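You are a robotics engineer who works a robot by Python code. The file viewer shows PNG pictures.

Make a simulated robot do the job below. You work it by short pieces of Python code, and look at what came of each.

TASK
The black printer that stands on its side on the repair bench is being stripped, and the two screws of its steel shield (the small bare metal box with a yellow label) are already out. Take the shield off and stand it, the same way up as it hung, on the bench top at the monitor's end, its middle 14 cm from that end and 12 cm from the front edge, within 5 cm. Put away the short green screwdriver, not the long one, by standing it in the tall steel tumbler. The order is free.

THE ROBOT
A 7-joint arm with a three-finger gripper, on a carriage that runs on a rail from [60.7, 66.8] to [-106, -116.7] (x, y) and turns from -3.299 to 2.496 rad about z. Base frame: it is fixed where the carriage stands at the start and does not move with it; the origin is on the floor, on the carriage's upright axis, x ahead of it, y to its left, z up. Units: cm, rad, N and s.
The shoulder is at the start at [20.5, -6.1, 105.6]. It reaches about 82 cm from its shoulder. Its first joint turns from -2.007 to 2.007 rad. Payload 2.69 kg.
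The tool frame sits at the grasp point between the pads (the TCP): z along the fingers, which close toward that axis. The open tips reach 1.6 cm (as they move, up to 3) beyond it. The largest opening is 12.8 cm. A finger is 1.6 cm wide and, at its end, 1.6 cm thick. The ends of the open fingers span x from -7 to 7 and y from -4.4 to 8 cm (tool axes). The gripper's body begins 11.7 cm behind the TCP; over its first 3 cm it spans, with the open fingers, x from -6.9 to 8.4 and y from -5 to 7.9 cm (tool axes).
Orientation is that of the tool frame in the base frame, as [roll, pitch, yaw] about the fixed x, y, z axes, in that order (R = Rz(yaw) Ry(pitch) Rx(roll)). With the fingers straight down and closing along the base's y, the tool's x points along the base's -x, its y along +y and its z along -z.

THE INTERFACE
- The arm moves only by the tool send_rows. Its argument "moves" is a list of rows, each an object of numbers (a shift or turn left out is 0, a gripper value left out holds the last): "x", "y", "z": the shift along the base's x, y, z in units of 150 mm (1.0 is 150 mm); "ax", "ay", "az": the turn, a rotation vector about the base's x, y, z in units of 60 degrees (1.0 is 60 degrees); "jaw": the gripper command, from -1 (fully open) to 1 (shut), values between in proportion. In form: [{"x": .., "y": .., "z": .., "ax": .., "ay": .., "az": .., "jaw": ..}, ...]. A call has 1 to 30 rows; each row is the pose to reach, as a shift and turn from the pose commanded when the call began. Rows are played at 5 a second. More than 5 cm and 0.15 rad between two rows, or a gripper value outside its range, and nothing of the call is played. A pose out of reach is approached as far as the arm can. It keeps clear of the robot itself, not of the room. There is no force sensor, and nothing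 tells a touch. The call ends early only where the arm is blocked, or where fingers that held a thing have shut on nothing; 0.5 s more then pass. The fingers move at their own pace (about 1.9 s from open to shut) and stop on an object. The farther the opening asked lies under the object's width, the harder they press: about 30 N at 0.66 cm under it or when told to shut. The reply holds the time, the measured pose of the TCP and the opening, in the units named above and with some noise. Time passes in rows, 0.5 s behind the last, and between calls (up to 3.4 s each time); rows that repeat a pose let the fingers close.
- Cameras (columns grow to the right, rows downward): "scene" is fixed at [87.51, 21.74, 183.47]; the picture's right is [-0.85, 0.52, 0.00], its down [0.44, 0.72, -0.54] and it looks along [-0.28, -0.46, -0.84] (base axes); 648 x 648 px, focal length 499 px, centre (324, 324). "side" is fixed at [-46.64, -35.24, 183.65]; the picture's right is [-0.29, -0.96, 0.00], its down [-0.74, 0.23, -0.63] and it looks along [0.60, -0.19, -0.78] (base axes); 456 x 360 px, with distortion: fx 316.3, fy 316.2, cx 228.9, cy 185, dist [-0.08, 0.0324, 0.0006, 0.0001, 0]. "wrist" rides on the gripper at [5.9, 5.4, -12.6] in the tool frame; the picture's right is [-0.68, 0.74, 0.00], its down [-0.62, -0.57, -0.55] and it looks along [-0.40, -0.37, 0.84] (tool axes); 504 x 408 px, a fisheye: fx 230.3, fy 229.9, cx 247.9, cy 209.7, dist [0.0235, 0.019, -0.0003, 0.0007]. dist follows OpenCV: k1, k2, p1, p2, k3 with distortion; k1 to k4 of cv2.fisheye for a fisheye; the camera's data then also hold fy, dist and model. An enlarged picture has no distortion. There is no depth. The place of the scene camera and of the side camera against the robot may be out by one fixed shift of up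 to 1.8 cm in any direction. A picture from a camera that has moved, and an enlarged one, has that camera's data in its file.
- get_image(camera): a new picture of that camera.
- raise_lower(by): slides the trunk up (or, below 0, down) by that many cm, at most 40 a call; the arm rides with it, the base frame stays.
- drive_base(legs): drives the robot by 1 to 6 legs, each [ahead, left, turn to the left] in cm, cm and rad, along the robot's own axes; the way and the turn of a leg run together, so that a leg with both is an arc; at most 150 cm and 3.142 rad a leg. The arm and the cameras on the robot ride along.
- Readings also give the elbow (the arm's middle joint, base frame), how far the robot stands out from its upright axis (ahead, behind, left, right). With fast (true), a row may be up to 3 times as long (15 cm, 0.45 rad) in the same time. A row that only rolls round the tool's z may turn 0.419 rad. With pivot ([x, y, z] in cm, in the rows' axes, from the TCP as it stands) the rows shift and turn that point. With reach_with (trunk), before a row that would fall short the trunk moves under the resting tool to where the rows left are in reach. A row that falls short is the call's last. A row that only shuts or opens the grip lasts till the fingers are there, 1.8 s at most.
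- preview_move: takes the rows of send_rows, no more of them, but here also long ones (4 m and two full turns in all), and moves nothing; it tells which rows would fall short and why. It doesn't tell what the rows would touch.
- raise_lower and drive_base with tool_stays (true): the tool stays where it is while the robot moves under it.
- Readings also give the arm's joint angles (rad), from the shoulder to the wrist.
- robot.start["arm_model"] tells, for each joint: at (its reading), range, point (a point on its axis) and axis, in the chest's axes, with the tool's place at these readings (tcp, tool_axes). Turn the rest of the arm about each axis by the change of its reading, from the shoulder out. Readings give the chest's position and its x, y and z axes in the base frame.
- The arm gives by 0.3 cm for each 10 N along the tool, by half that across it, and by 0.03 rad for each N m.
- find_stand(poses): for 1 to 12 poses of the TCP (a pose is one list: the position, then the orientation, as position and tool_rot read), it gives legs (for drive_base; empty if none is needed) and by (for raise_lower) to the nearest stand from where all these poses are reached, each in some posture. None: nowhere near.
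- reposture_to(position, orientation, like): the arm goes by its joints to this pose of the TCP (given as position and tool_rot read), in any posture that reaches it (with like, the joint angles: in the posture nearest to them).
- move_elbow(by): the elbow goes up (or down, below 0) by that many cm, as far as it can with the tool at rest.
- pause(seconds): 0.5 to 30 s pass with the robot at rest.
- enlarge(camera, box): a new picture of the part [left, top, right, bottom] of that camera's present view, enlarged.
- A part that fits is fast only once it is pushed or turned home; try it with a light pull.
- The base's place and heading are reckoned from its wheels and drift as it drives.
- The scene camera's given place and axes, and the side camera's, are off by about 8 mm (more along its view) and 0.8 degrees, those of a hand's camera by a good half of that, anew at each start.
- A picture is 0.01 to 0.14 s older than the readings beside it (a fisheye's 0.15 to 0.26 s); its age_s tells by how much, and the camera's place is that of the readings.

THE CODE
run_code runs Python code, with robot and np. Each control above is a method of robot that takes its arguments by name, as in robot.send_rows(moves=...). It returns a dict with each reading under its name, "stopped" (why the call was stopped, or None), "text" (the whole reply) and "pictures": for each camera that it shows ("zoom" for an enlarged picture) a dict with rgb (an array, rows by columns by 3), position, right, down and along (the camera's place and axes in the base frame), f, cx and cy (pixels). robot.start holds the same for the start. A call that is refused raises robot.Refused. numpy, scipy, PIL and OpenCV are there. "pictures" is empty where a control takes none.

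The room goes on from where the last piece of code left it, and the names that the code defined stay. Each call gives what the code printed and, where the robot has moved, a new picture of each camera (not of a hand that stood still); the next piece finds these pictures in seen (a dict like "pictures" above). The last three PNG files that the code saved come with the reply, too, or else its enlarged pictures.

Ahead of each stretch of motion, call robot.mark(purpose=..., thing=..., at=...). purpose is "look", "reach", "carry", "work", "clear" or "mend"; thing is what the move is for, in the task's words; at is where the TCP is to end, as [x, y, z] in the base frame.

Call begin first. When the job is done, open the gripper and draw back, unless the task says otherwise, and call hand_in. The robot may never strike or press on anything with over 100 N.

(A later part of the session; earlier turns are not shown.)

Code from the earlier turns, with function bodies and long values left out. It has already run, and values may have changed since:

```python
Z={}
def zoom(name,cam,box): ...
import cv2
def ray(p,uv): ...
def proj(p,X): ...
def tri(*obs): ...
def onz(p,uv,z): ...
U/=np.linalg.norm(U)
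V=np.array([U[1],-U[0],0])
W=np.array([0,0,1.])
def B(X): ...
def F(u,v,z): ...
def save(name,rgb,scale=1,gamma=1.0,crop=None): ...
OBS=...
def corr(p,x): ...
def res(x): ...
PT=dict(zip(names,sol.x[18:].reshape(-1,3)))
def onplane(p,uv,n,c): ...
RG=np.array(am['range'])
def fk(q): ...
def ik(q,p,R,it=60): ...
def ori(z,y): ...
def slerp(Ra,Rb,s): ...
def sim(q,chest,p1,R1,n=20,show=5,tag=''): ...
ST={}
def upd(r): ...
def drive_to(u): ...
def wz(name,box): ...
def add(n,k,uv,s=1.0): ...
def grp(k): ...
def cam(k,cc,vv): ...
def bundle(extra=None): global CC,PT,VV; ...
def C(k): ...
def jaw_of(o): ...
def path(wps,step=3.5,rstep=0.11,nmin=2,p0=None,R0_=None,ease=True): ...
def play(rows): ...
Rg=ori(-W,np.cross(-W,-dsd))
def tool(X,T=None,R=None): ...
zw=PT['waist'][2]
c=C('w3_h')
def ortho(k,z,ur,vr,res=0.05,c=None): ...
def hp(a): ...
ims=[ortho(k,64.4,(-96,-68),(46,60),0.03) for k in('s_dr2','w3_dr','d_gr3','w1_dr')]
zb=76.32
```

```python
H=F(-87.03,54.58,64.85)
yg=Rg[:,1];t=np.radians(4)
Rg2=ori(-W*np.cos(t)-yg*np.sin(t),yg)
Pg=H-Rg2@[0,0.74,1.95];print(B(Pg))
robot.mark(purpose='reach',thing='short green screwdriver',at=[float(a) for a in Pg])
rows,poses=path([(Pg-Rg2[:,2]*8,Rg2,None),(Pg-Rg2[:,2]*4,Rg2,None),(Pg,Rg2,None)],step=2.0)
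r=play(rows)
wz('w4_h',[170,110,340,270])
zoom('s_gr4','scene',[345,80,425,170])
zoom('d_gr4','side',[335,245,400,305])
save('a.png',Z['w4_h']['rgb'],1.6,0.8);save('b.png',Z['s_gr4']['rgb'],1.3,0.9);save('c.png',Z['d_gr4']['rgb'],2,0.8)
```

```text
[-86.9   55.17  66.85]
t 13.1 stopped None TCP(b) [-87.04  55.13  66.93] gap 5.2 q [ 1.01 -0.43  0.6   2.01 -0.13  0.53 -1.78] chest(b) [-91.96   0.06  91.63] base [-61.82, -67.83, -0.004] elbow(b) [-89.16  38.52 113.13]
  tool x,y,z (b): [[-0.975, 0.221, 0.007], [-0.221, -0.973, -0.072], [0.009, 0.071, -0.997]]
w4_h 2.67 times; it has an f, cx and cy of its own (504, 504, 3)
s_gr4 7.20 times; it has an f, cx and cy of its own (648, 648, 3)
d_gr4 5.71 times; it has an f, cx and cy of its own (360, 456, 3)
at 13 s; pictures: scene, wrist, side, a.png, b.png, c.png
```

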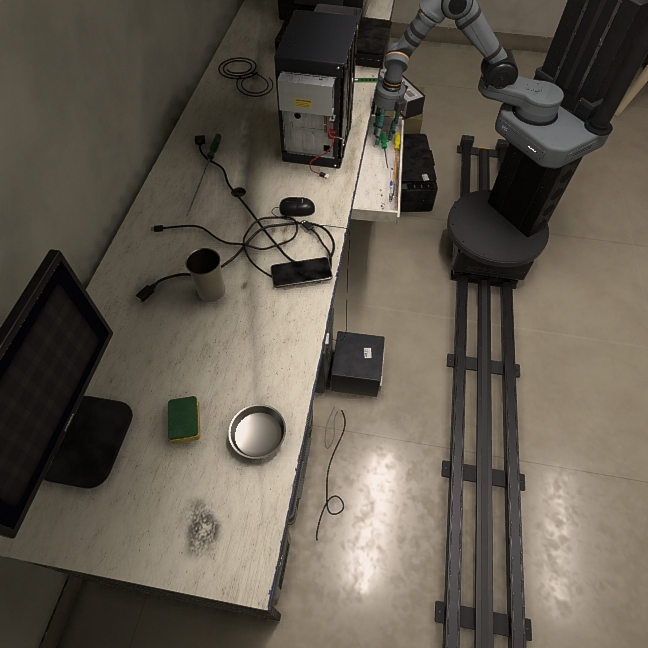

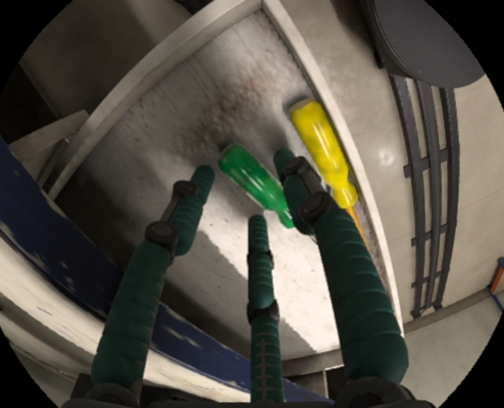

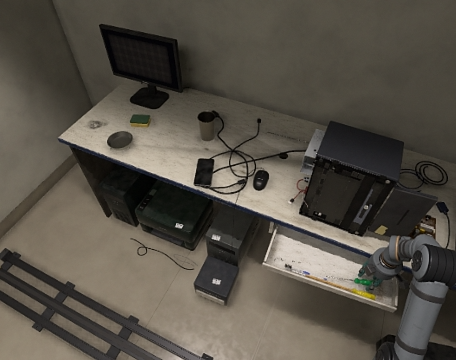

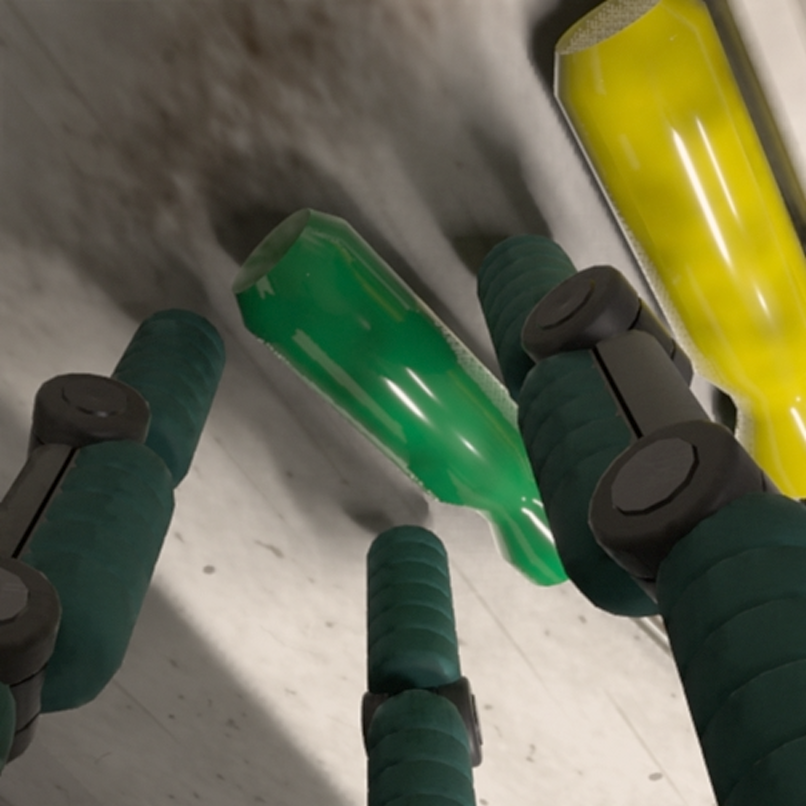

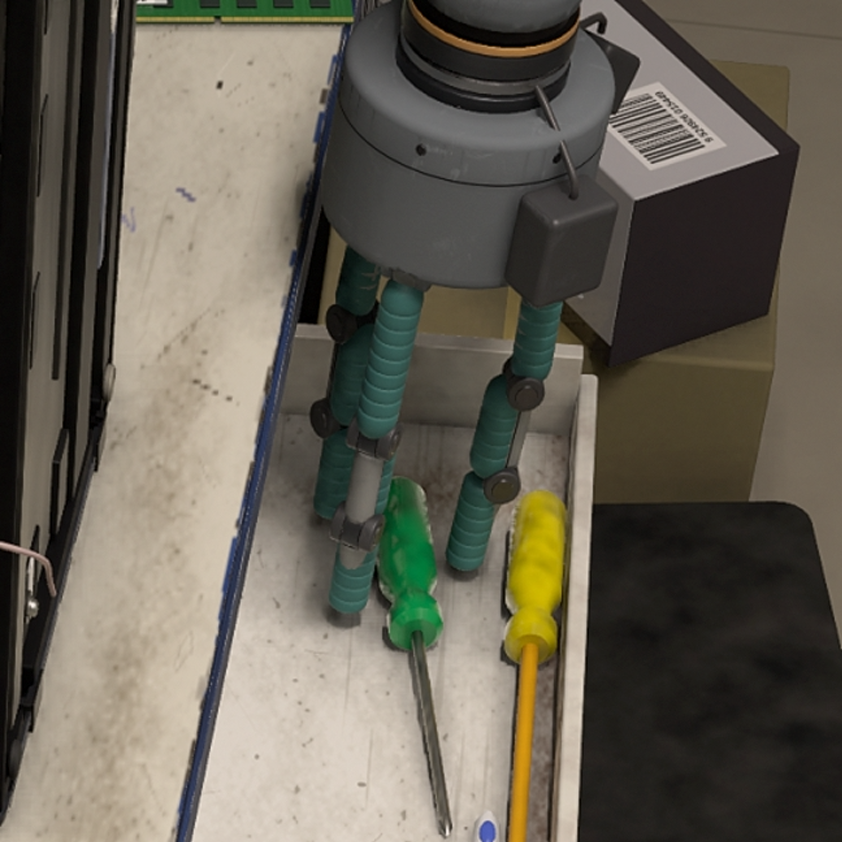

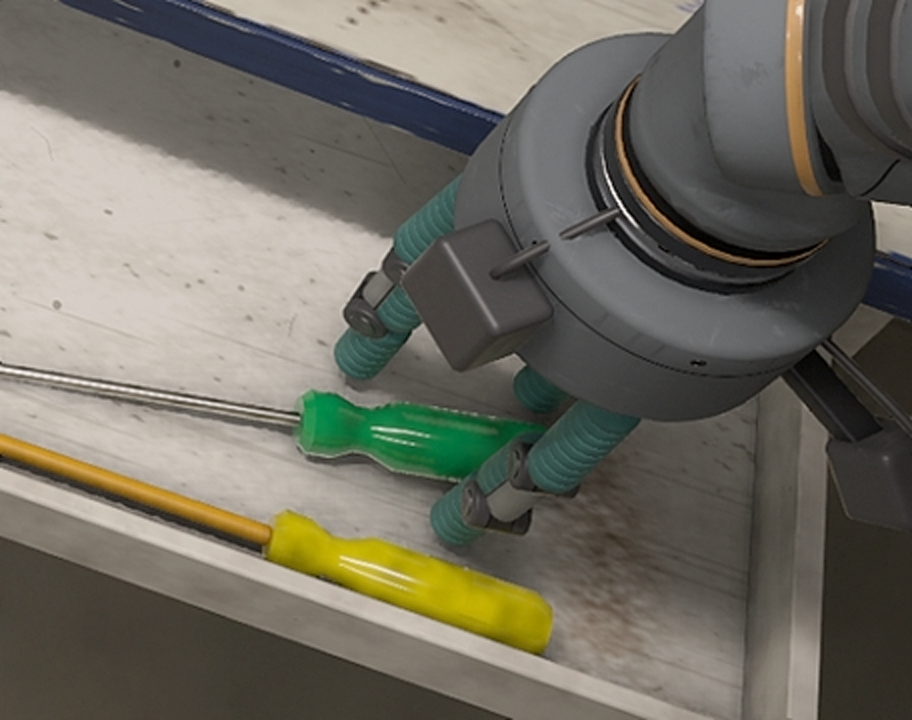

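```python
r=play([dict(jaw=jaw_of(2.4))])
wz('w5_h',[170,110,340,270])
zoom('s_gr5','scene',[355,105,420,175])
save('a.png',Z['w5_h']['rgb'],1.3,0.8);save('b.png',Z['s_gr5']['rgb'],1,0.9)
```

```text
t 14.0 stopped None TCP(b) [-87.04  55.13  66.92] gap 3.7 q [ 1.01 -0.43  0.6   2.01 -0.13  0.53 -1.78] chest(b) [-91.97   0.07  91.63] base [-61.82, -67.82, -0.004] elbow(b) [-89.16  38.52 113.13]
  tool x,y,z (b): [[-0.975, 0.221, 0.007], [-0.221, -0.973, -0.072], [0.009, 0.071, -0.997]]
w5_h 2.67 times; it has an f, cx and cy of its own (504, 504, 3)
s_gr5 9.26 times; it has an f, cx and cy of its own (648, 648, 3)
at 14 s; pictures: scene, wrist, side, a.png, b.png
```

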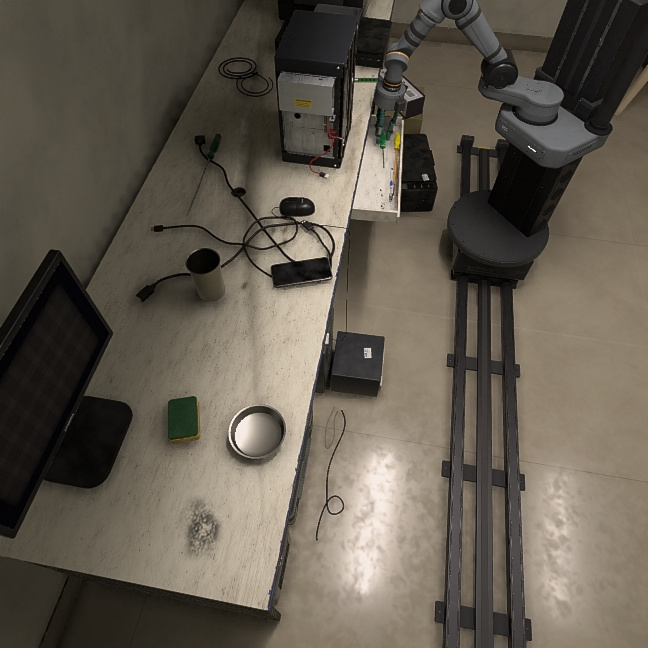

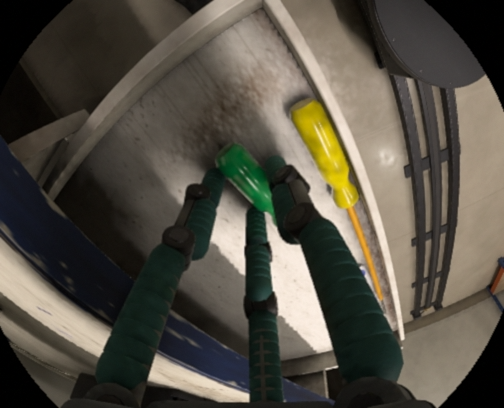

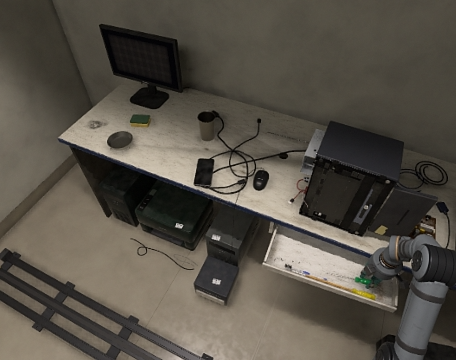

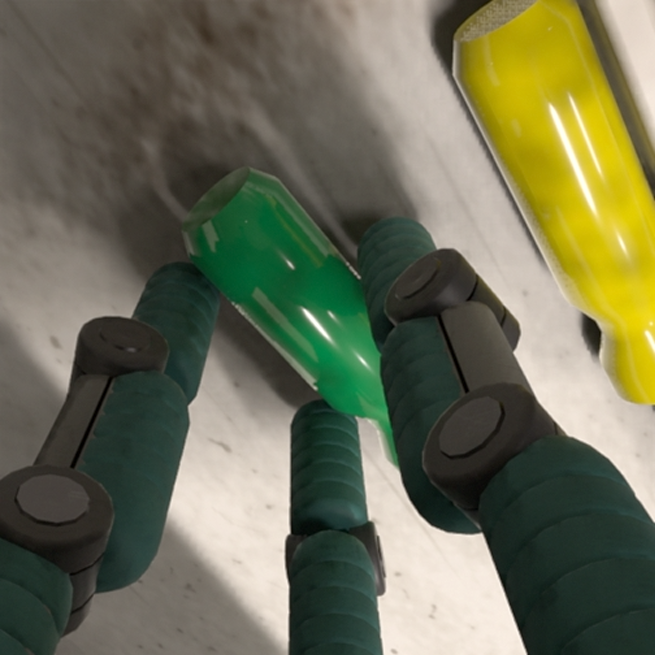

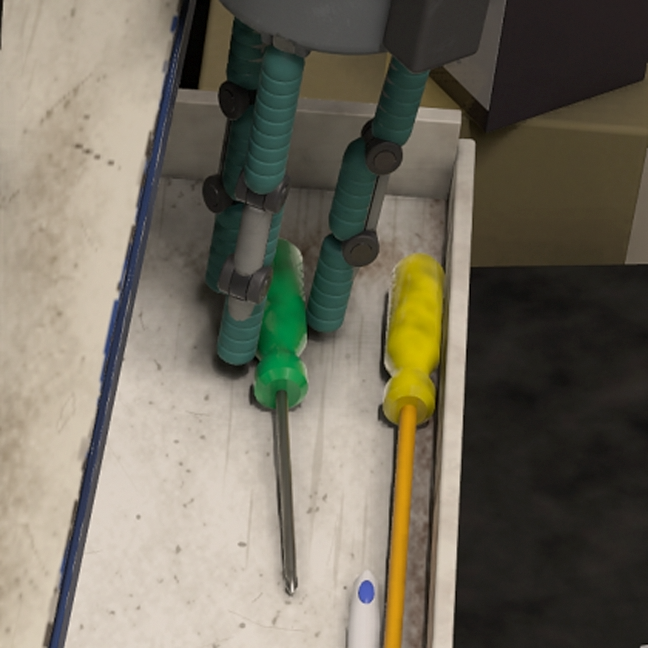

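```python
def simp(q,chest,poses,tag=''):
    mx=0;em=0;m6=9;lim=9
    for p,R in poses:
        qn,e=ik(q,p-chest,R);mx=max(mx,np.abs(qn-q).max());q=qn;em=max(em,e);m6=min(m6,abs(q[5]));lim=min(lim,(q-RG[:,0]).min(),(RG[:,1]-q).min())
    print('  ',tag,q,'maxstep %.2f err %.4f min|q6| %.2f lim %.2f'%(mx,em,m6,lim));return q
def hor(yaw,pitch):
    a,b=np.radians(yaw),np.radians(pitch);h=np.cos(a)*V+np.sin(a)*U
    return ori(h*np.cos(b)-W*np.sin(b),np.cross(h,W))
def leg(q,ch,wps,tag):
    p,R,_,_=fk(q);return simp(q,ch,path(wps,p0=p+ch,R0_=R)[1],tag)
for ub,yaw in[(-20,-10),(-25,0),(-25,-10),(-15,-15)]:
    print(ub,yaw)
    q=ST['q'];ch=F(-92,0,91.6)
    q=leg(q,ch,[(F(-87,54,78),ST['R'],None),(F(-78,51,95),slerp(ST['R'],hor(yaw,10),0.4),None)],'lift')
    ch=F(ub,0,91.6)
    q=leg(q,ch,[(F(-3,72,108),slerp(ST['R'],hor(yaw,10),0.85),None),(F(2,90,108),hor(yaw,10),None)],'over')
    q=leg(q,ch,[(F(2,92,94),hor(yaw,10),None)],'in')
    q=leg(q,ch,[(F(2,84,97),hor(yaw,10),None),(F(ub+28,57,106),hor(0,15),None)],'back')
    ch=F(-77,0,91.6)
    q=leg(q,ch,[(F(-49,69,103.5),hor(0,15),None)],'sh')
    q=leg(q,ch,[(F(-42,69,104),hor(0,15),None)],'off')
    ch=F(22,0,91.6)
    q=leg(q,ch,[(F(59,64.5,82),hor(0,15),None)],'place')
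```

```text
-20 -10
   lift [ 0.58 -0.58 -0.14  1.97 -1.02  1.38 -1.64] maxstep 0.16 err 0.0001 min|q6| 0.57 lim 0.17
   over [ 0.48 -0.15  0.87  0.63 -1.35  0.74 -2.14] maxstep 0.21 err 0.0001 min|q6| 0.73 lim 0.18
   in [ 0.68 -0.4   1.04  0.85 -1.92  0.73 -1.44] maxstep 0.16 err 0.0001 min|q6| 0.70 lim 0.64
   back [ 0.85 -1.31  0.05  1.97 -1.85  1.33 -1.57] maxstep 0.16 err 0.0001 min|q6| 0.76 lim 0.36
   sh [ 0.93 -1.07  0.32  1.71 -1.88  0.99 -1.46] maxstep 0.09 err 0.0000 min|q6| 0.99 lim 0.39
   off [ 0.75 -0.98  0.43  1.51 -1.8   1.07 -1.59] maxstep 0.06 err 0.0000 min|q6| 1.00 lim 0.64
   place [ 0.87 -1.25  0.87  1.73 -2.2   1.31 -0.91] maxstep 0.12 err 0.0000 min|q6| 1.08 lim 0.66
-25 0
   lift [ 0.61 -0.59 -0.2   2.03 -0.99  1.29 -1.65] maxstep 0.15 err 0.0001 min|q6| 0.58 lim 0.12
   over [ 0.48 -0.15  0.84  0.68 -1.21  0.54 -2.18] maxstep 0.20 err 0.0000 min|q6| 0.54 lim 0.13
   in [ 0.74 -0.48  1.05  0.84 -1.95  0.56 -1.36] maxstep 0.21 err 0.0001 min|q6| 0.50 lim 0.69
   back [ 0.99 -1.47  0.13  1.87 -1.85  1.35 -1.6 ] maxstep 0.14 err 0.0001 min|q6| 0.60 lim 0.44
   sh [ 1.04 -1.21  0.37  1.62 -1.85  1.01 -1.51] maxstep 0.09 err 0.0000 min|q6| 1.01 lim 0.46
   off [ 0.85 -1.1   0.48  1.43 -1.78  1.1  -1.64] maxstep 0.06 err 0.0000 min|q6| 1.02 lim 0.70
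   place [ 0.99 -1.38  0.91  1.62 -2.16  1.3  -0.97] maxstep 0.11 err 0.0000 min|q6| 1.10 lim 0.70
-25 -10
   lift [ 0.58 -0.58 -0.14  1.97 -1.02  1.38 -1.64] maxstep 0.16 err 0.0001 min|q6| 0.57 lim 0.17
   over [ 0.21  0.12  0.99  0.37 -1.2   0.81 -2.36] maxstep 0.39 err 0.0346 min|q6| 0.81 lim 0.18
   in [-0.04  0.45  1.29  0.32 -1.44  0.6  -1.96] maxstep 0.11 err 0.0000 min|q6| 0.60 lim 0.29
   back [-1.94  2.28  0.62  1.09 -1.35  0.48 -1.95] maxstep 0.24 err 0.0000 min|q6| 0.48 lim 0.01
   sh [-1.32  1.83  0.76  0.93 -1.04  0.3  -2.21] maxstep 0.16 err 0.0000 min|q6| 0.30 lim 0.06
   off [-1.24  1.62  0.82  0.79 -1.12  0.49 -2.22] maxstep 0.07 err 0.0000 min|q6| 0.32 lim 0.54
   place [-1.84  2.09  1.46  0.35 -1.6   0.55 -1.7 ] maxstep 0.12 err 0.0000 min|q6| 0.48 lim 0.11
-15 -15
   lift [ 0.57 -0.57 -0.12  1.94 -1.04  1.42 -1.63] maxstep 0.16 err 0.0001 min|q6| 0.57 lim 0.20
   over [ 0.54 -0.17  0.83  0.7  -1.43  0.78 -2.07] maxstep 0.20 err 0.0001 min|q6| 0.78 lim 0.20
   in [ 0.72 -0.39  1.02  0.91 -1.94  0.78 -1.42] maxstep 0.15 err 0.0001 min|q6| 0.75 lim 0.70
   back [ 0.79 -1.25  0.02  2.   -1.86  1.32 -1.56] maxstep 0.16 err 0.0001 min|q6| 0.81 lim 0.34
   sh [ 0.89 -1.02  0.3   1.73 -1.89  0.98 -1.44] maxstep 0.09 err 0.0000 min|q6| 0.98 lim 0.36
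   off [ 0.72 -0.93  0.41  1.54 -1.81  1.06 -1.58] maxstep 0.06 err 0.0000 min|q6| 0.99 lim 0.63
   place [ 0.83 -1.2   0.86  1.77 -2.22  1.31 -0.88] maxstep 0.12 err 0.0000 min|q6| 1.07 lim 0.64
at 14 s; pictures: none, as the robot has not moved
```

```python
zoom('d_gr5','side',[320,250,390,305])
tipw=onz(C('s_gr5'),(291,594),63.55);tip_t=tool(tipw);print(B(tipw),tip_t)
Rt=hor(-15,10)
Rm=slerp(ST['R'],Rt,0.35)
rows,poses=path([(ST['p']-ST['R'][:,2]*5,ST['R'],None),(F(-86.5,53.2,80),ST['R'],None),(F(-79,49,93),Rm,None)],step=3.2)
for p,R in poses: print(B(p),B(p+R@tip_t))
print(robot.preview_move(moves=rows)['text'])
```

```text
d_gr5 6.18 times; it has an f, cx and cy of its own (360, 456, 3)
[-71.25  52.63  63.55] [-15.98  -0.82   3.33]
[-87.07  55.09  67.97] [-71.27  52.59  64.6 ]
[-87.09  54.95  70.07] [-71.29  52.45  66.7 ]
[-87.07  54.64  73.06] [-71.28  52.14  69.69]
[-86.91  54.1   76.1 ] [-71.12  51.6   72.73]
[-86.62  53.44  79.01] [-70.83  50.94  75.64]
[-86.2   52.79  81.63] [-70.44  50.24  78.15]
[-85.41  52.12  84.15] [-69.84  49.27  80.08]
[-84.26  51.41  86.55] [-69.09  48.1   81.46]
[-82.79  50.66  88.83] [-68.29  46.85  82.34]
[-81.06  49.87  90.95] [-67.54  45.63  82.81]
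[-79.71  49.3   92.34] [-67.09  44.87  82.96]
[-79.  49.  93.] [-66.88  44.53  82.99]
every row is in reach
at 14 s; pictures: scene, wrist, side, 052_zoom.png
```

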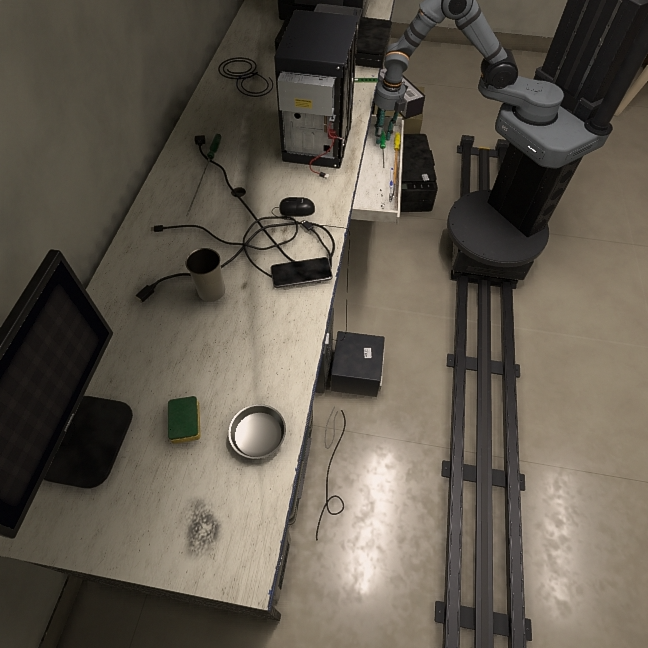

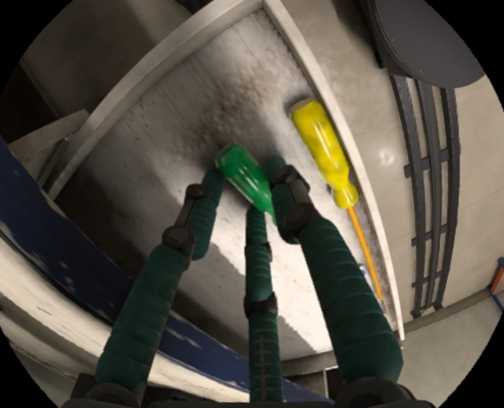

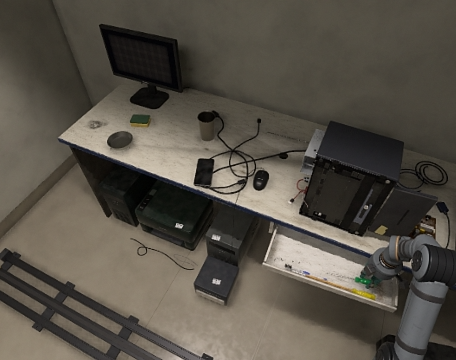

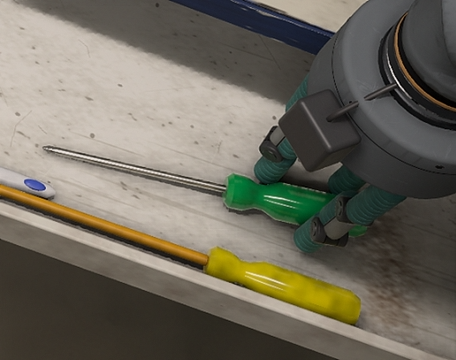

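```python
robot.mark(purpose='carry',thing='short green screwdriver',at=[float(a) for a in F(2.5,91.5,93.5)])
r=play(rows)
zoom('s_gr6','scene',[355,25,463,133])
zoom('d_gr6','side',[310,205,400,280])
save('a.png',Z['s_gr6']['rgb'],1.3,0.8);save('b.png',Z['d_gr6']['rgb'],2,0.8)
```

```text
t 16.9 stopped None TCP(b) [-78.96  48.92  92.95] gap 3.7 q [ 0.62 -0.61 -0.14  2.01 -0.95  1.4  -1.6 ] chest(b) [-91.85  -0.01  91.44] base [-61.82, -67.83, -0.004] elbow(b) [-86.5   19.4  120.21]
  tool x,y,z (b): [[-0.789, 0.413, 0.454], [-0.55, -0.805, -0.223], [-0.273, 0.425, -0.863]]
s_gr6 6.00 times; it has an f, cx and cy of its own (648, 648, 3)
d_gr6 4.65 times; it has an f, cx and cy of its own (360, 456, 3)
at 17 s; pictures: scene, wrist, side, a.png, b.png
```

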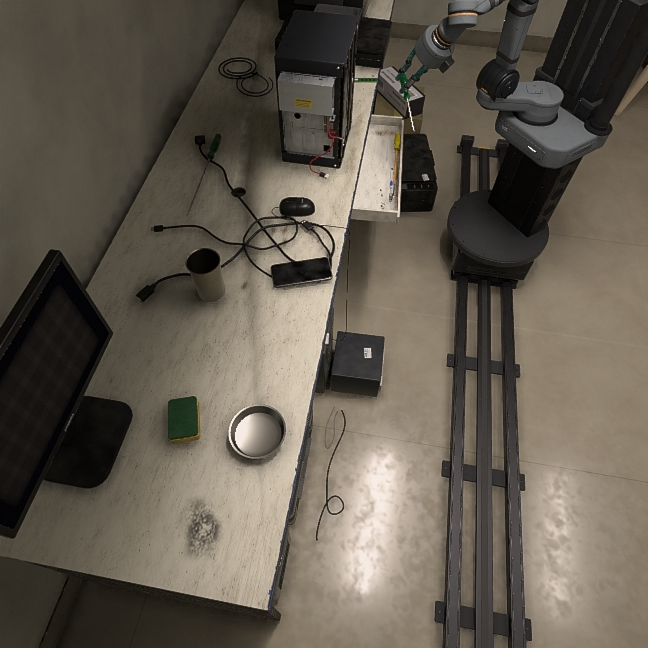

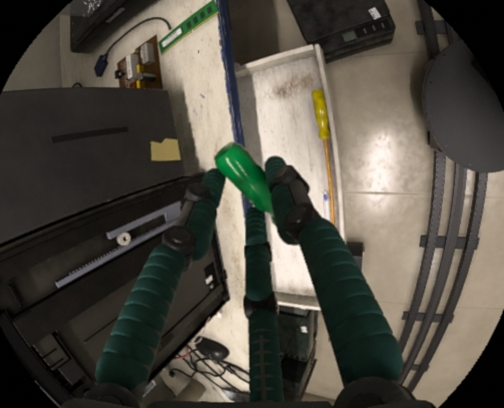

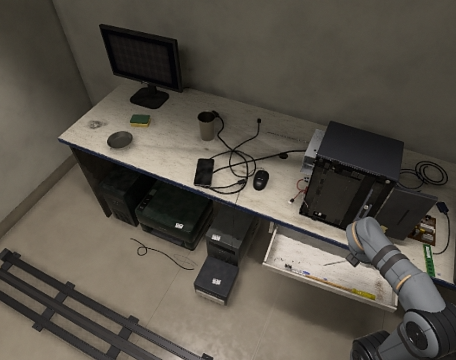

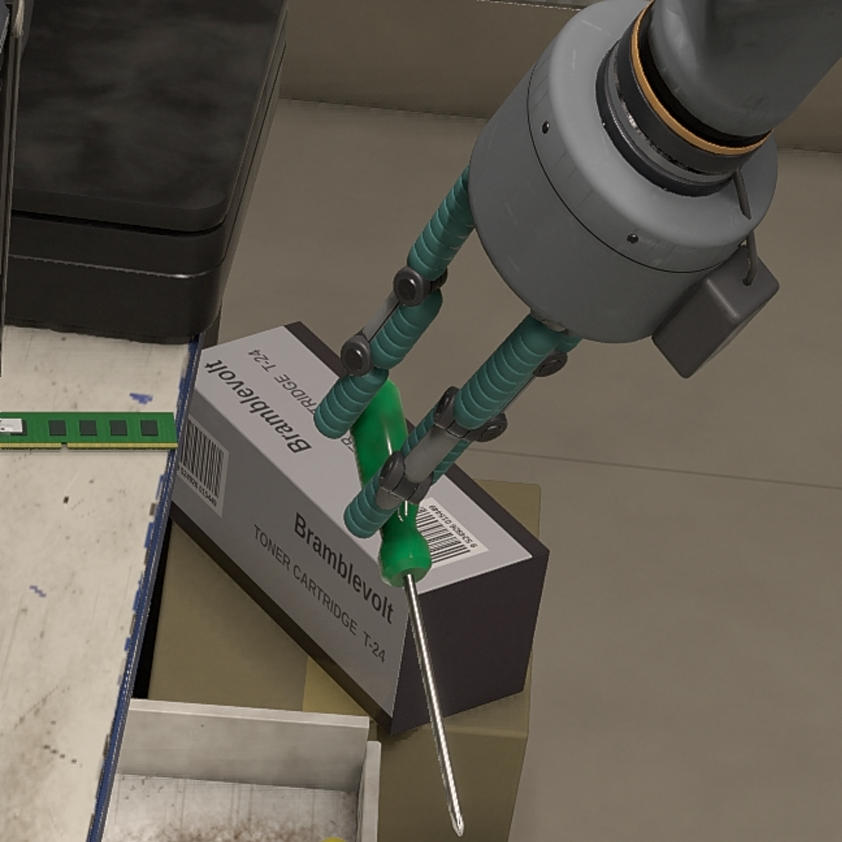

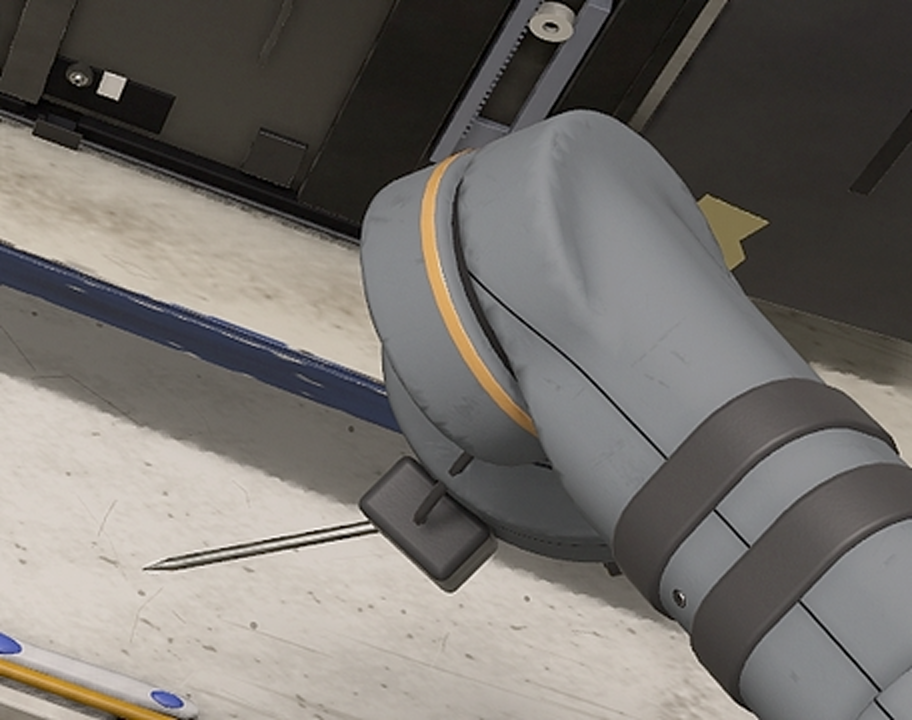

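```python
X,e=tri((C('s_gr6'),np.array((461,835))/1.3),(C('d_gr6'),np.array((143,569))/2));print('tip tool',tool(X),e);tip_t=tool(X)
r=drive_to(-13)
```

```text
tip tool [-15.66  -0.6    3.57] [0. 0.]
t 21.4 stopped None TCP(b) [ 0.56 49.02 92.93] gap 3.7 q [ 0.62 -0.61 -0.14  2.   -0.95  1.39 -1.6 ] chest(b) [-12.57   0.01  91.54] base [-8.37, -9.49, 0.003] elbow(b) [ -7.19  19.82 120.13]
  tool x,y,z (b): [[-0.788, 0.416, 0.454], [-0.551, -0.804, -0.221], [-0.273, 0.424, -0.863]]
at 21 s; pictures: scene, wrist, side
```

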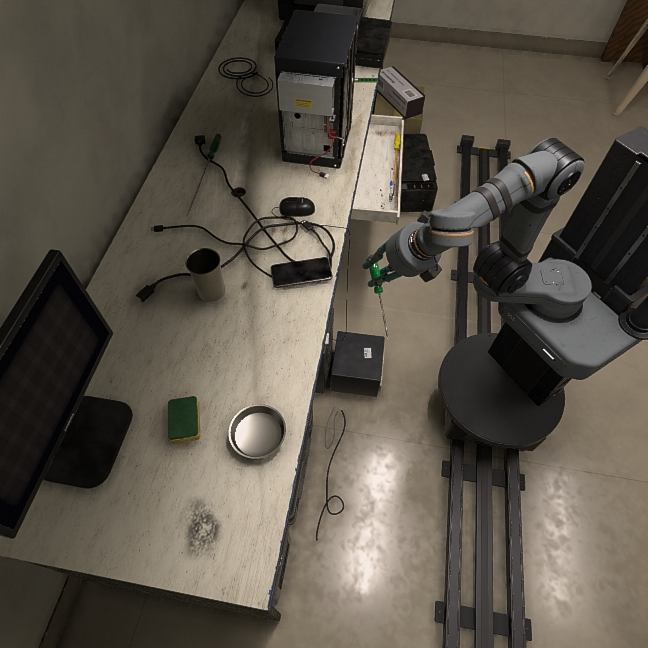

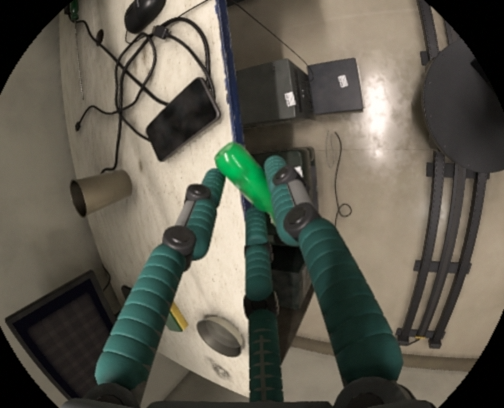

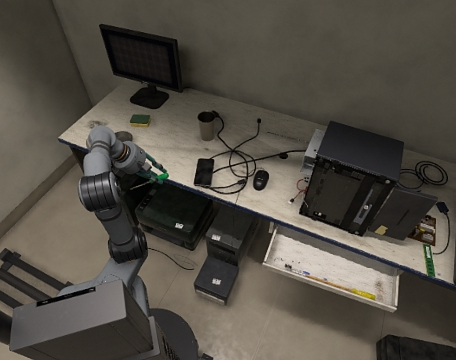

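```python
wz('w7_tu',[55,150,150,235])
zoom('s_gr7','scene',[340,240,448,348])
zoom('d_gr7','side',[115,145,185,200])
print('rim',[np.linalg.norm((onz(C('s_tu'),uv,88.8)-PT['tum'])[:2]).round(2) for uv in[(165,250),(449,220),(320,128),(290,344),(177,250),(438,220)]])
print('bottom',[np.linalg.norm((onz(C('s_tu'),uv,76.5)-PT['tum'])[:2]).round(2) for uv in[(370,565),(280,525),(486,500)]])
tw=ST['p']+ST['R']@tip_t
print('pred tip',proj(C('s_gr7'),tw),proj(C('d_gr7'),tw),'pred tum',proj(C('w7_tu'),PT['tum']))
```

```text
w7_tu 3.40 times; it has an f, cx and cy of its own (504, 504, 3)
s_gr7 6.00 times; it has an f, cx and cy of its own (648, 648, 3)
d_gr7 6.40 times; it has an f, cx and cy of its own (360, 456, 3)
rim [np.float64(4.3), np.float64(4.3), np.float64(4.4), np.float64(4.19), np.float64(3.94), np.float64(3.96)]
bottom [np.float64(3.5), np.float64(3.63), np.float64(3.66)]
pred tip [[286.54 595.24]] [[100.27 287.69]] pred tum [[158.13 279.36]]
at 21 s; pictures: 061_zoom.png, 062_zoom.png, 063_zoom.png
```

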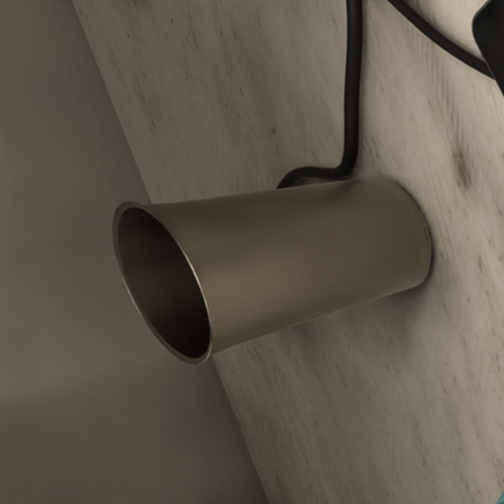

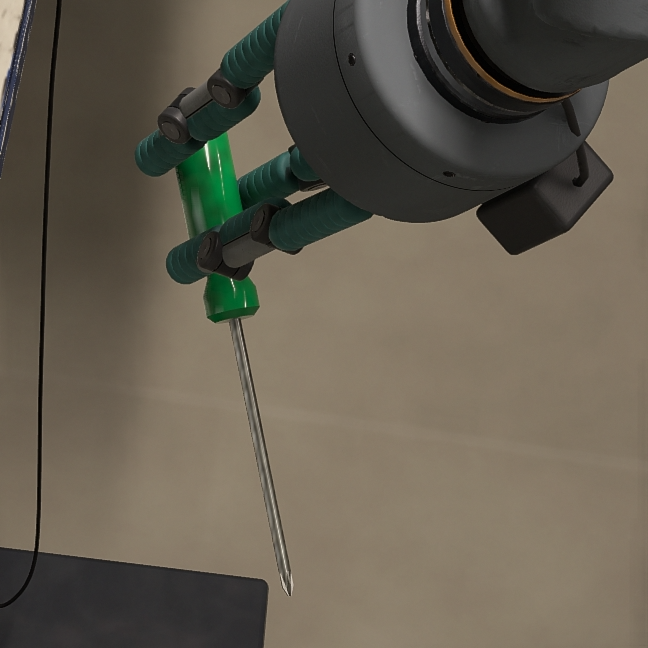

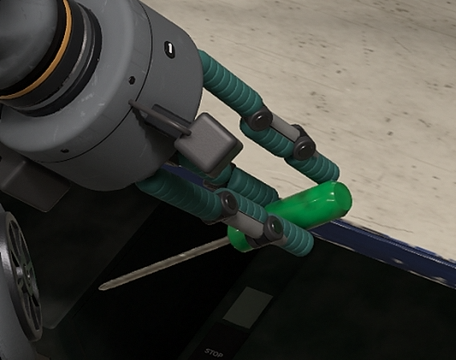

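```python
Rt=hor(-18,22);hdir=Rt[:,2]*[1,1,0];hdir/=np.linalg.norm(hdir)
tum=PT['tum']*[1,1,0]
tip_end=tum-1.8*hdir-0.4*Rt[:,1]+77.15*W
Pend=tip_end-Rt@tip_t
Pover=(tum-1.2*hdir-0.3*Rt[:,1]+92.0*W)-Rt@tip_t
print(B(Pend),B(Pover))
rows,poses=path([(F(1,71,105.5),slerp(ST['R'],Rt,0.65),None),(Pover,Rt,None)],step=3.6)
for p,R in poses: print(B(p),B(p+R@tip_t))
ch=np.array(ST['r']['chest position'])
q=simp(ST['q'],ch,poses,'over');q=leg(q,ch,[(Pend,Rt,None)],'in')
print(robot.preview_move(moves=rows)['text'])
```

```text
[ 1.14 92.85 93.01] [  0.86  93.39 107.86]
[ 0.59 49.98 93.76] [11.98 45.4  83.38]
[ 0.66 51.91 95.38] [11.4  47.23 84.38]
[ 0.75 54.73 97.59] [10.56 49.99 85.78]
[ 0.83 57.61 99.63] [ 9.71 52.89 87.1 ]
[  0.89  60.55 101.46] [ 8.87 55.92 88.29]
[  0.94  63.54 103.03] [ 8.04 59.06 89.32]
[  0.98  66.6  104.3 ] [ 7.24 62.3  90.13]
[  1.    69.7  105.23] [ 6.48 65.62 90.68]
[  1.    72.86 105.83] [ 5.77 69.02 90.97]
[  1.    76.08 106.37] [ 5.08 72.51 91.24]
[  0.99  79.38 106.85] [ 4.43 76.07 91.5 ]
[  0.98  82.75 107.26] [ 3.82 79.71 91.73]
[  0.95  86.17 107.58] [ 3.25 83.41 91.91]
[  0.92  89.66 107.78] [ 2.72 87.16 92.01]
[  0.88  92.14 107.85] [ 2.38 89.81 92.02]
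[  0.86  93.39 107.86] [ 2.22 91.14 92.  ]
   over [ 0.47  0.01  0.94  0.32 -0.87  0.99 -2.74] maxstep 0.41 err 0.1894 min|q6| 0.99 lim 0.19
   in [ 0.32  0.19  1.1   0.54 -1.16  0.71 -2.22] maxstep 0.13 err 0.0001 min|q6| 0.71 lim 0.36
would fall short: row 13, 14, 15, 16 (row 13: the arm is stretched; short by 0.6 cm and 0.0 rad; the last pose is in reach with the trunk moved by 15.0 cm; with reach_with the robot looks for a place from which the rows are in reach)
at 21 s; pictures: scene, wrist, side
```

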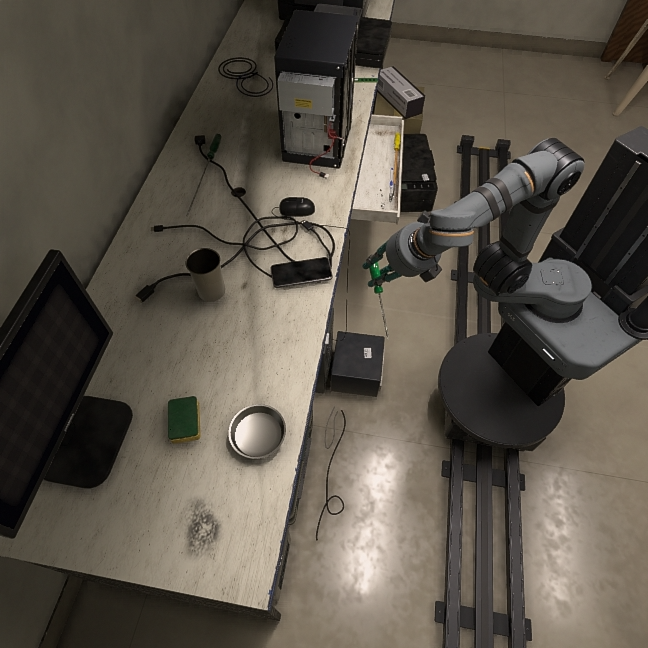

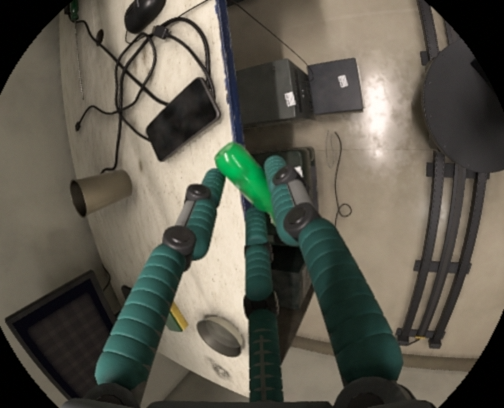

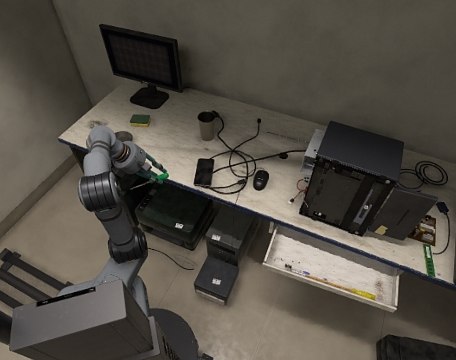

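```python
for yaw,p1,p2 in[(-15,4,18),(-10,4,18),(-10,0,20)]:
    Ro=hor(yaw,p1);Rt=hor(yaw,p2);hdir=Rt[:,2]*[1,1,0];hdir/=np.linalg.norm(hdir)
    Pend=tum-1.9*hdir-0.4*Rt[:,1]+77.15*W-Rt@tip_t
    Pover=(tum-1.6*hdir-0.3*Rt[:,1]+91.5*W)-Ro@tip_t
    print(yaw,p1,p2,B(Pover),B(Pend))
    rows,poses=path([(F(1,69,104),slerp(ST['R'],Ro,0.65),None),(Pover,Ro,None),(Pend,Rt,None)],step=3.6)
    q=simp(ST['q'],ch,poses,'over')
    print(len(rows),robot.preview_move(moves=rows)['text'])
```

```text
-15 4 18 [  2.33  88.18 107.37] [ 1.49 91.7  93.15]
   over [ 0.62 -0.2   0.93  0.97 -1.66  0.64 -1.62] maxstep 0.14 err 0.0001 min|q6| 0.64 lim 0.18
19 every row is in reach
-10 4 18 [  1.98  88.13 107.37] [ 1.45 91.7  93.15]
   over [ 0.66 -0.21  0.88  1.07 -1.76  0.51 -1.48] maxstep 0.14 err 0.0001 min|q6| 0.51 lim 0.18
19 every row is in reach
-10 0 20 [  2.17  87.04 107.16] [ 1.35 92.25 93.09]
   over [ 0.55 -0.06  0.9   0.99 -1.55  0.46 -1.69] maxstep 0.23 err 0.0001 min|q6| 0.46 lim 0.18
19 every row is in reach
at 21 s; pictures: scene, wrist, side
```

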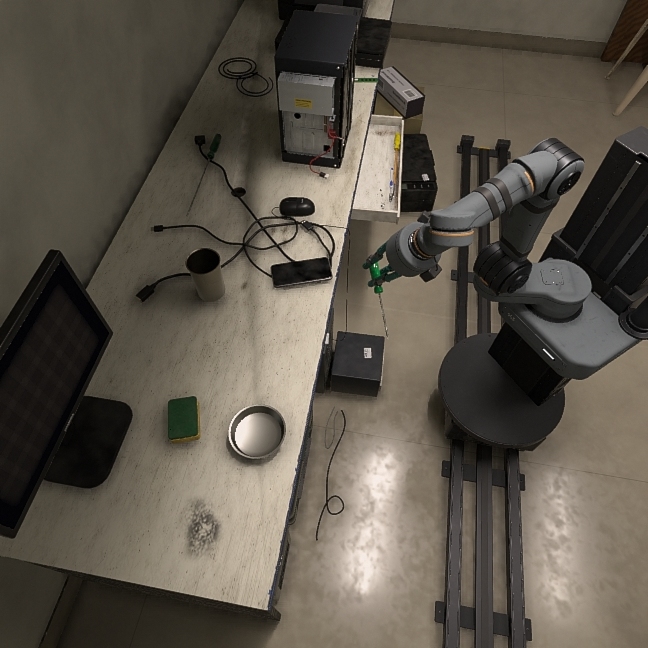

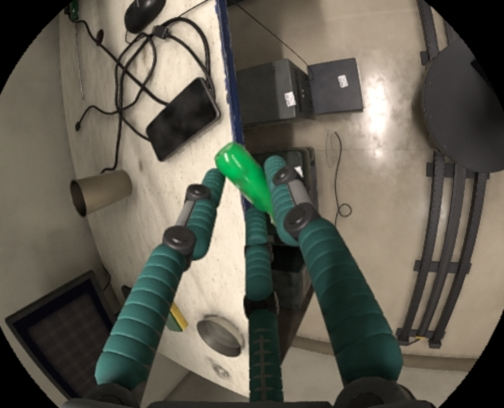

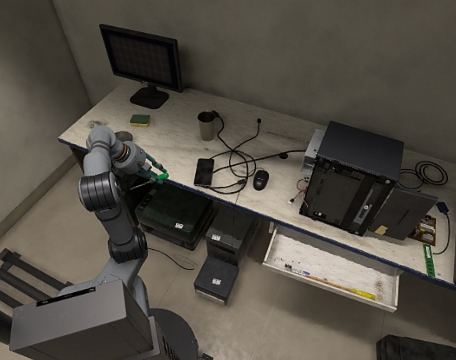

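```python
Ro=hor(-15,4);Rt=hor(-15,20);hdir=Rt[:,2]*[1,1,0];hdir/=np.linalg.norm(hdir)
Pover=(tum-1.4*hdir-0.3*Rt[:,1]+91.5*W)-Ro@tip_t
rows,poses=path([(F(1,69,104),slerp(ST['R'],Ro,0.65),None),(Pover,Ro,None)],step=3.4,rstep=0.1)
print([B(p+R@tip_t).round(1).tolist() for p,R in poses])
r=play(rows)
zoom('s_gr8','scene',[150,180,280,310])
zoom('d_gr8','side',[160,65,255,145])
save('a.png',Z['s_gr8']['rgb'],1.3,0.8);save('b.png',Z['d_gr8']['rgb'],2,0.8)
tw=ST['p']+ST['R']@tip_t
print('pred tip',B(tw),proj(C('s_gr8'),tw)*1.3,proj(C('d_gr8'),tw)*2)
```

```text
[[11.9, 45.3, 83.1], [11.2, 46.9, 83.6], [10.3, 49.5, 84.4], [9.3, 52.2, 85.1], [8.4, 55.1, 85.9], [7.5, 58.2, 86.6], [6.6, 61.4, 87.3], [5.8, 64.7, 87.9], [5.0, 68.0, 88.5], [4.3, 71.5, 89.0], [3.7, 75.2, 89.6], [3.2, 78.9, 90.2], [2.8, 82.8, 90.7], [2.5, 86.7, 91.1], [2.3, 89.5, 91.4], [2.2, 90.9, 91.5]]
t 25.1 stopped None TCP(b) [  2.13  88.19 107.35] gap 3.7 q [ 0.66 -0.31  0.69  1.12 -1.97  0.76 -1.46] chest(b) [-12.54  -0.01  91.54] base [-8.34, -9.46, 0.003] elbow(b) [  0.8   39.53 111.22]
  tool x,y,z (b): [[-0.023, 0.068, 0.997], [-0.966, -0.257, -0.004], [-0.256, 0.964, -0.072]]
s_gr8 4.98 times; it has an f, cx and cy of its own (648, 648, 3)
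d_gr8 4.39 times; it has an f, cx and cy of its own (360, 456, 3)
pred tip [ 2.15 90.72 91.48] [[361.84 496.57]] [[423.41 440.64]]
at 25 s; pictures: scene, wrist, side, a.png, b.png
```

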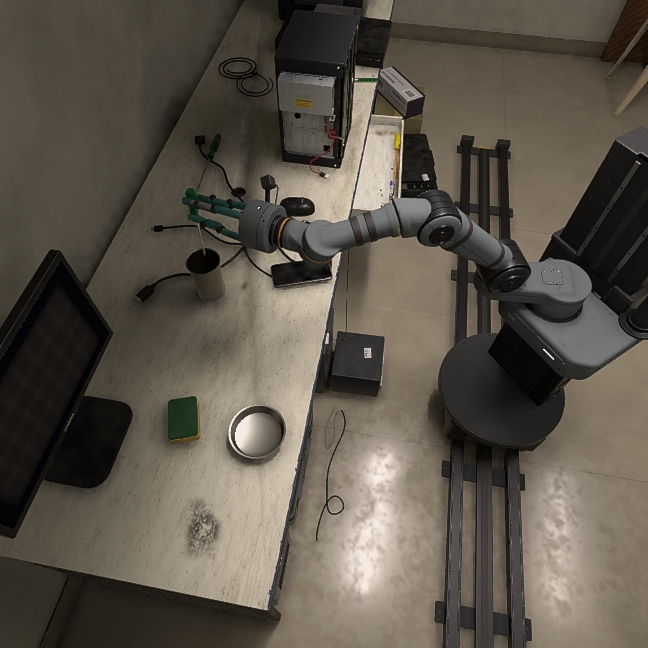

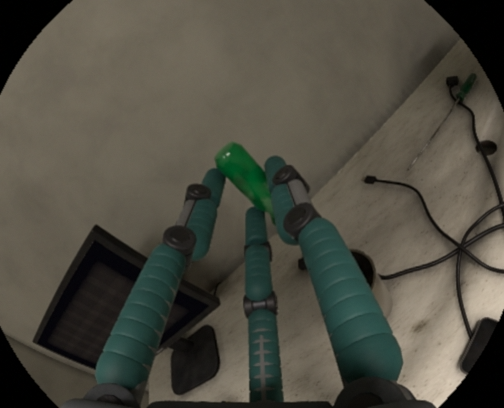

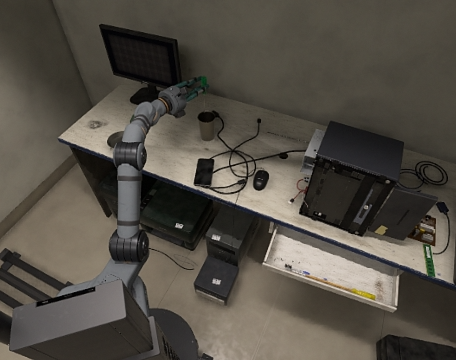

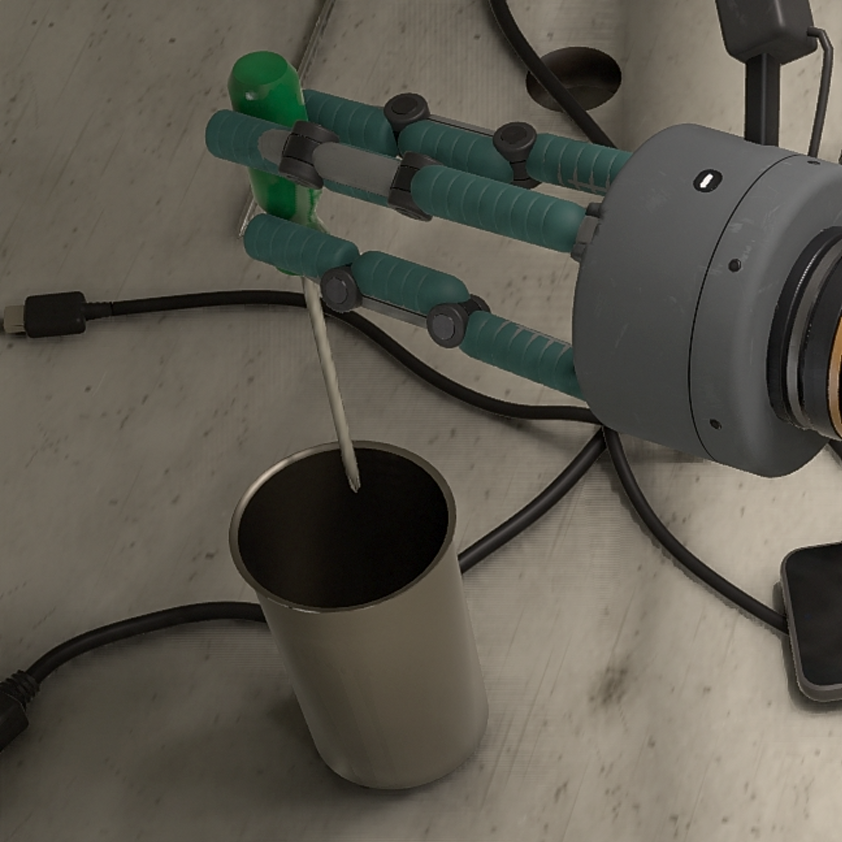

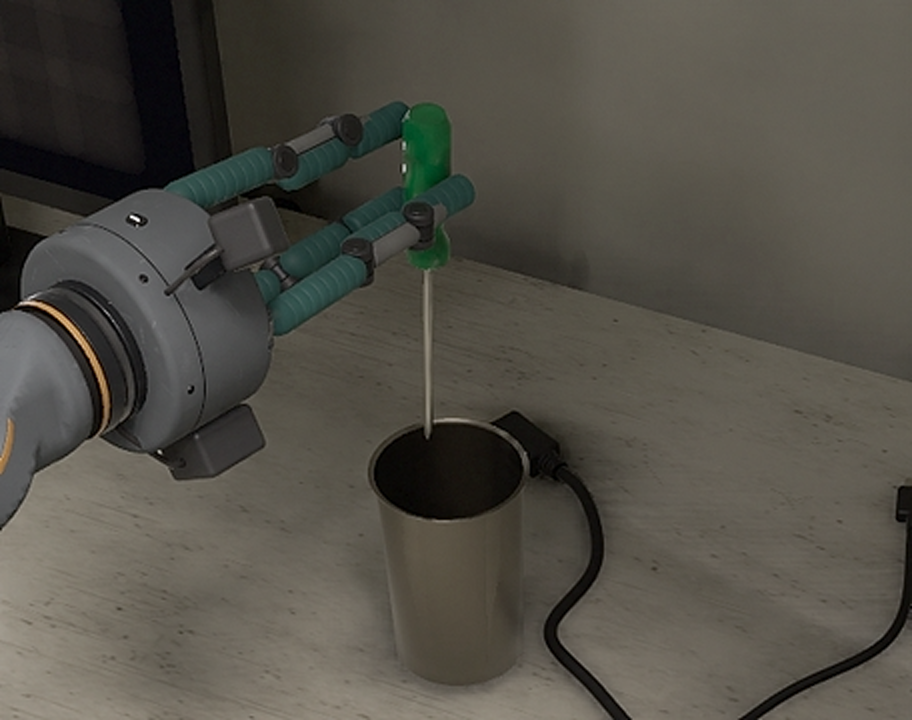

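```python
X,e=tri((C('s_gr8'),np.array((357,493))/1.3),(C('d_gr8'),np.array((428,440))/2));print('tip',B(X),tool(X),e);tip_t=tool(X)
tip0=X;tip1=tum-1.9*hdir-0.35*Rt[:,1]+77.1*W
wps=[]
for s in(0.33,0.66,0.88,1.0):
    R=slerp(ST['R'],Rt,s);wps.append((tip0+(tip1-tip0)*s-R@tip_t,R,None))
rows,poses=path(wps,step=1.9)
robot.mark(purpose='carry',thing='short green screwdriver',at=[float(a) for a in wps[-1][0]])
r=play(rows);print(B(wps[-1][0]))
zoom('s_gr9','scene',[160,205,268,313])
zoom('d_gr9','side',[170,85,246,145])
save('a.png',Z['s_gr9']['rgb'],1.3,0.7);save('b.png',Z['d_gr9']['rgb'],2,0.7)
```

```text
tip [ 1.99 90.95 91.43] [-15.69  -0.5    3.83] [0.03 0.03]
t 27.6 stopped None TCP(b) [ 1.71 92.06 93.14] gap 3.7 q [ 0.56 -0.12  0.96  0.87 -1.49  0.62 -1.81] chest(b) [-12.54  -0.01  91.54] base [-8.35, -9.46, 0.003] elbow(b) [  1.7   44.38 105.08]
  tool x,y,z (b): [[-0.083, 0.329, 0.941], [-0.966, -0.258, 0.005], [-0.245, 0.908, -0.339]]
[ 1.45 92.01 93.15]
s_gr9 6.00 times; it has an f, cx and cy of its own (648, 648, 3)
d_gr9 5.88 times; it has an f, cx and cy of its own (360, 456, 3)
at 28 s; pictures: scene, wrist, side, a.png, b.png
```

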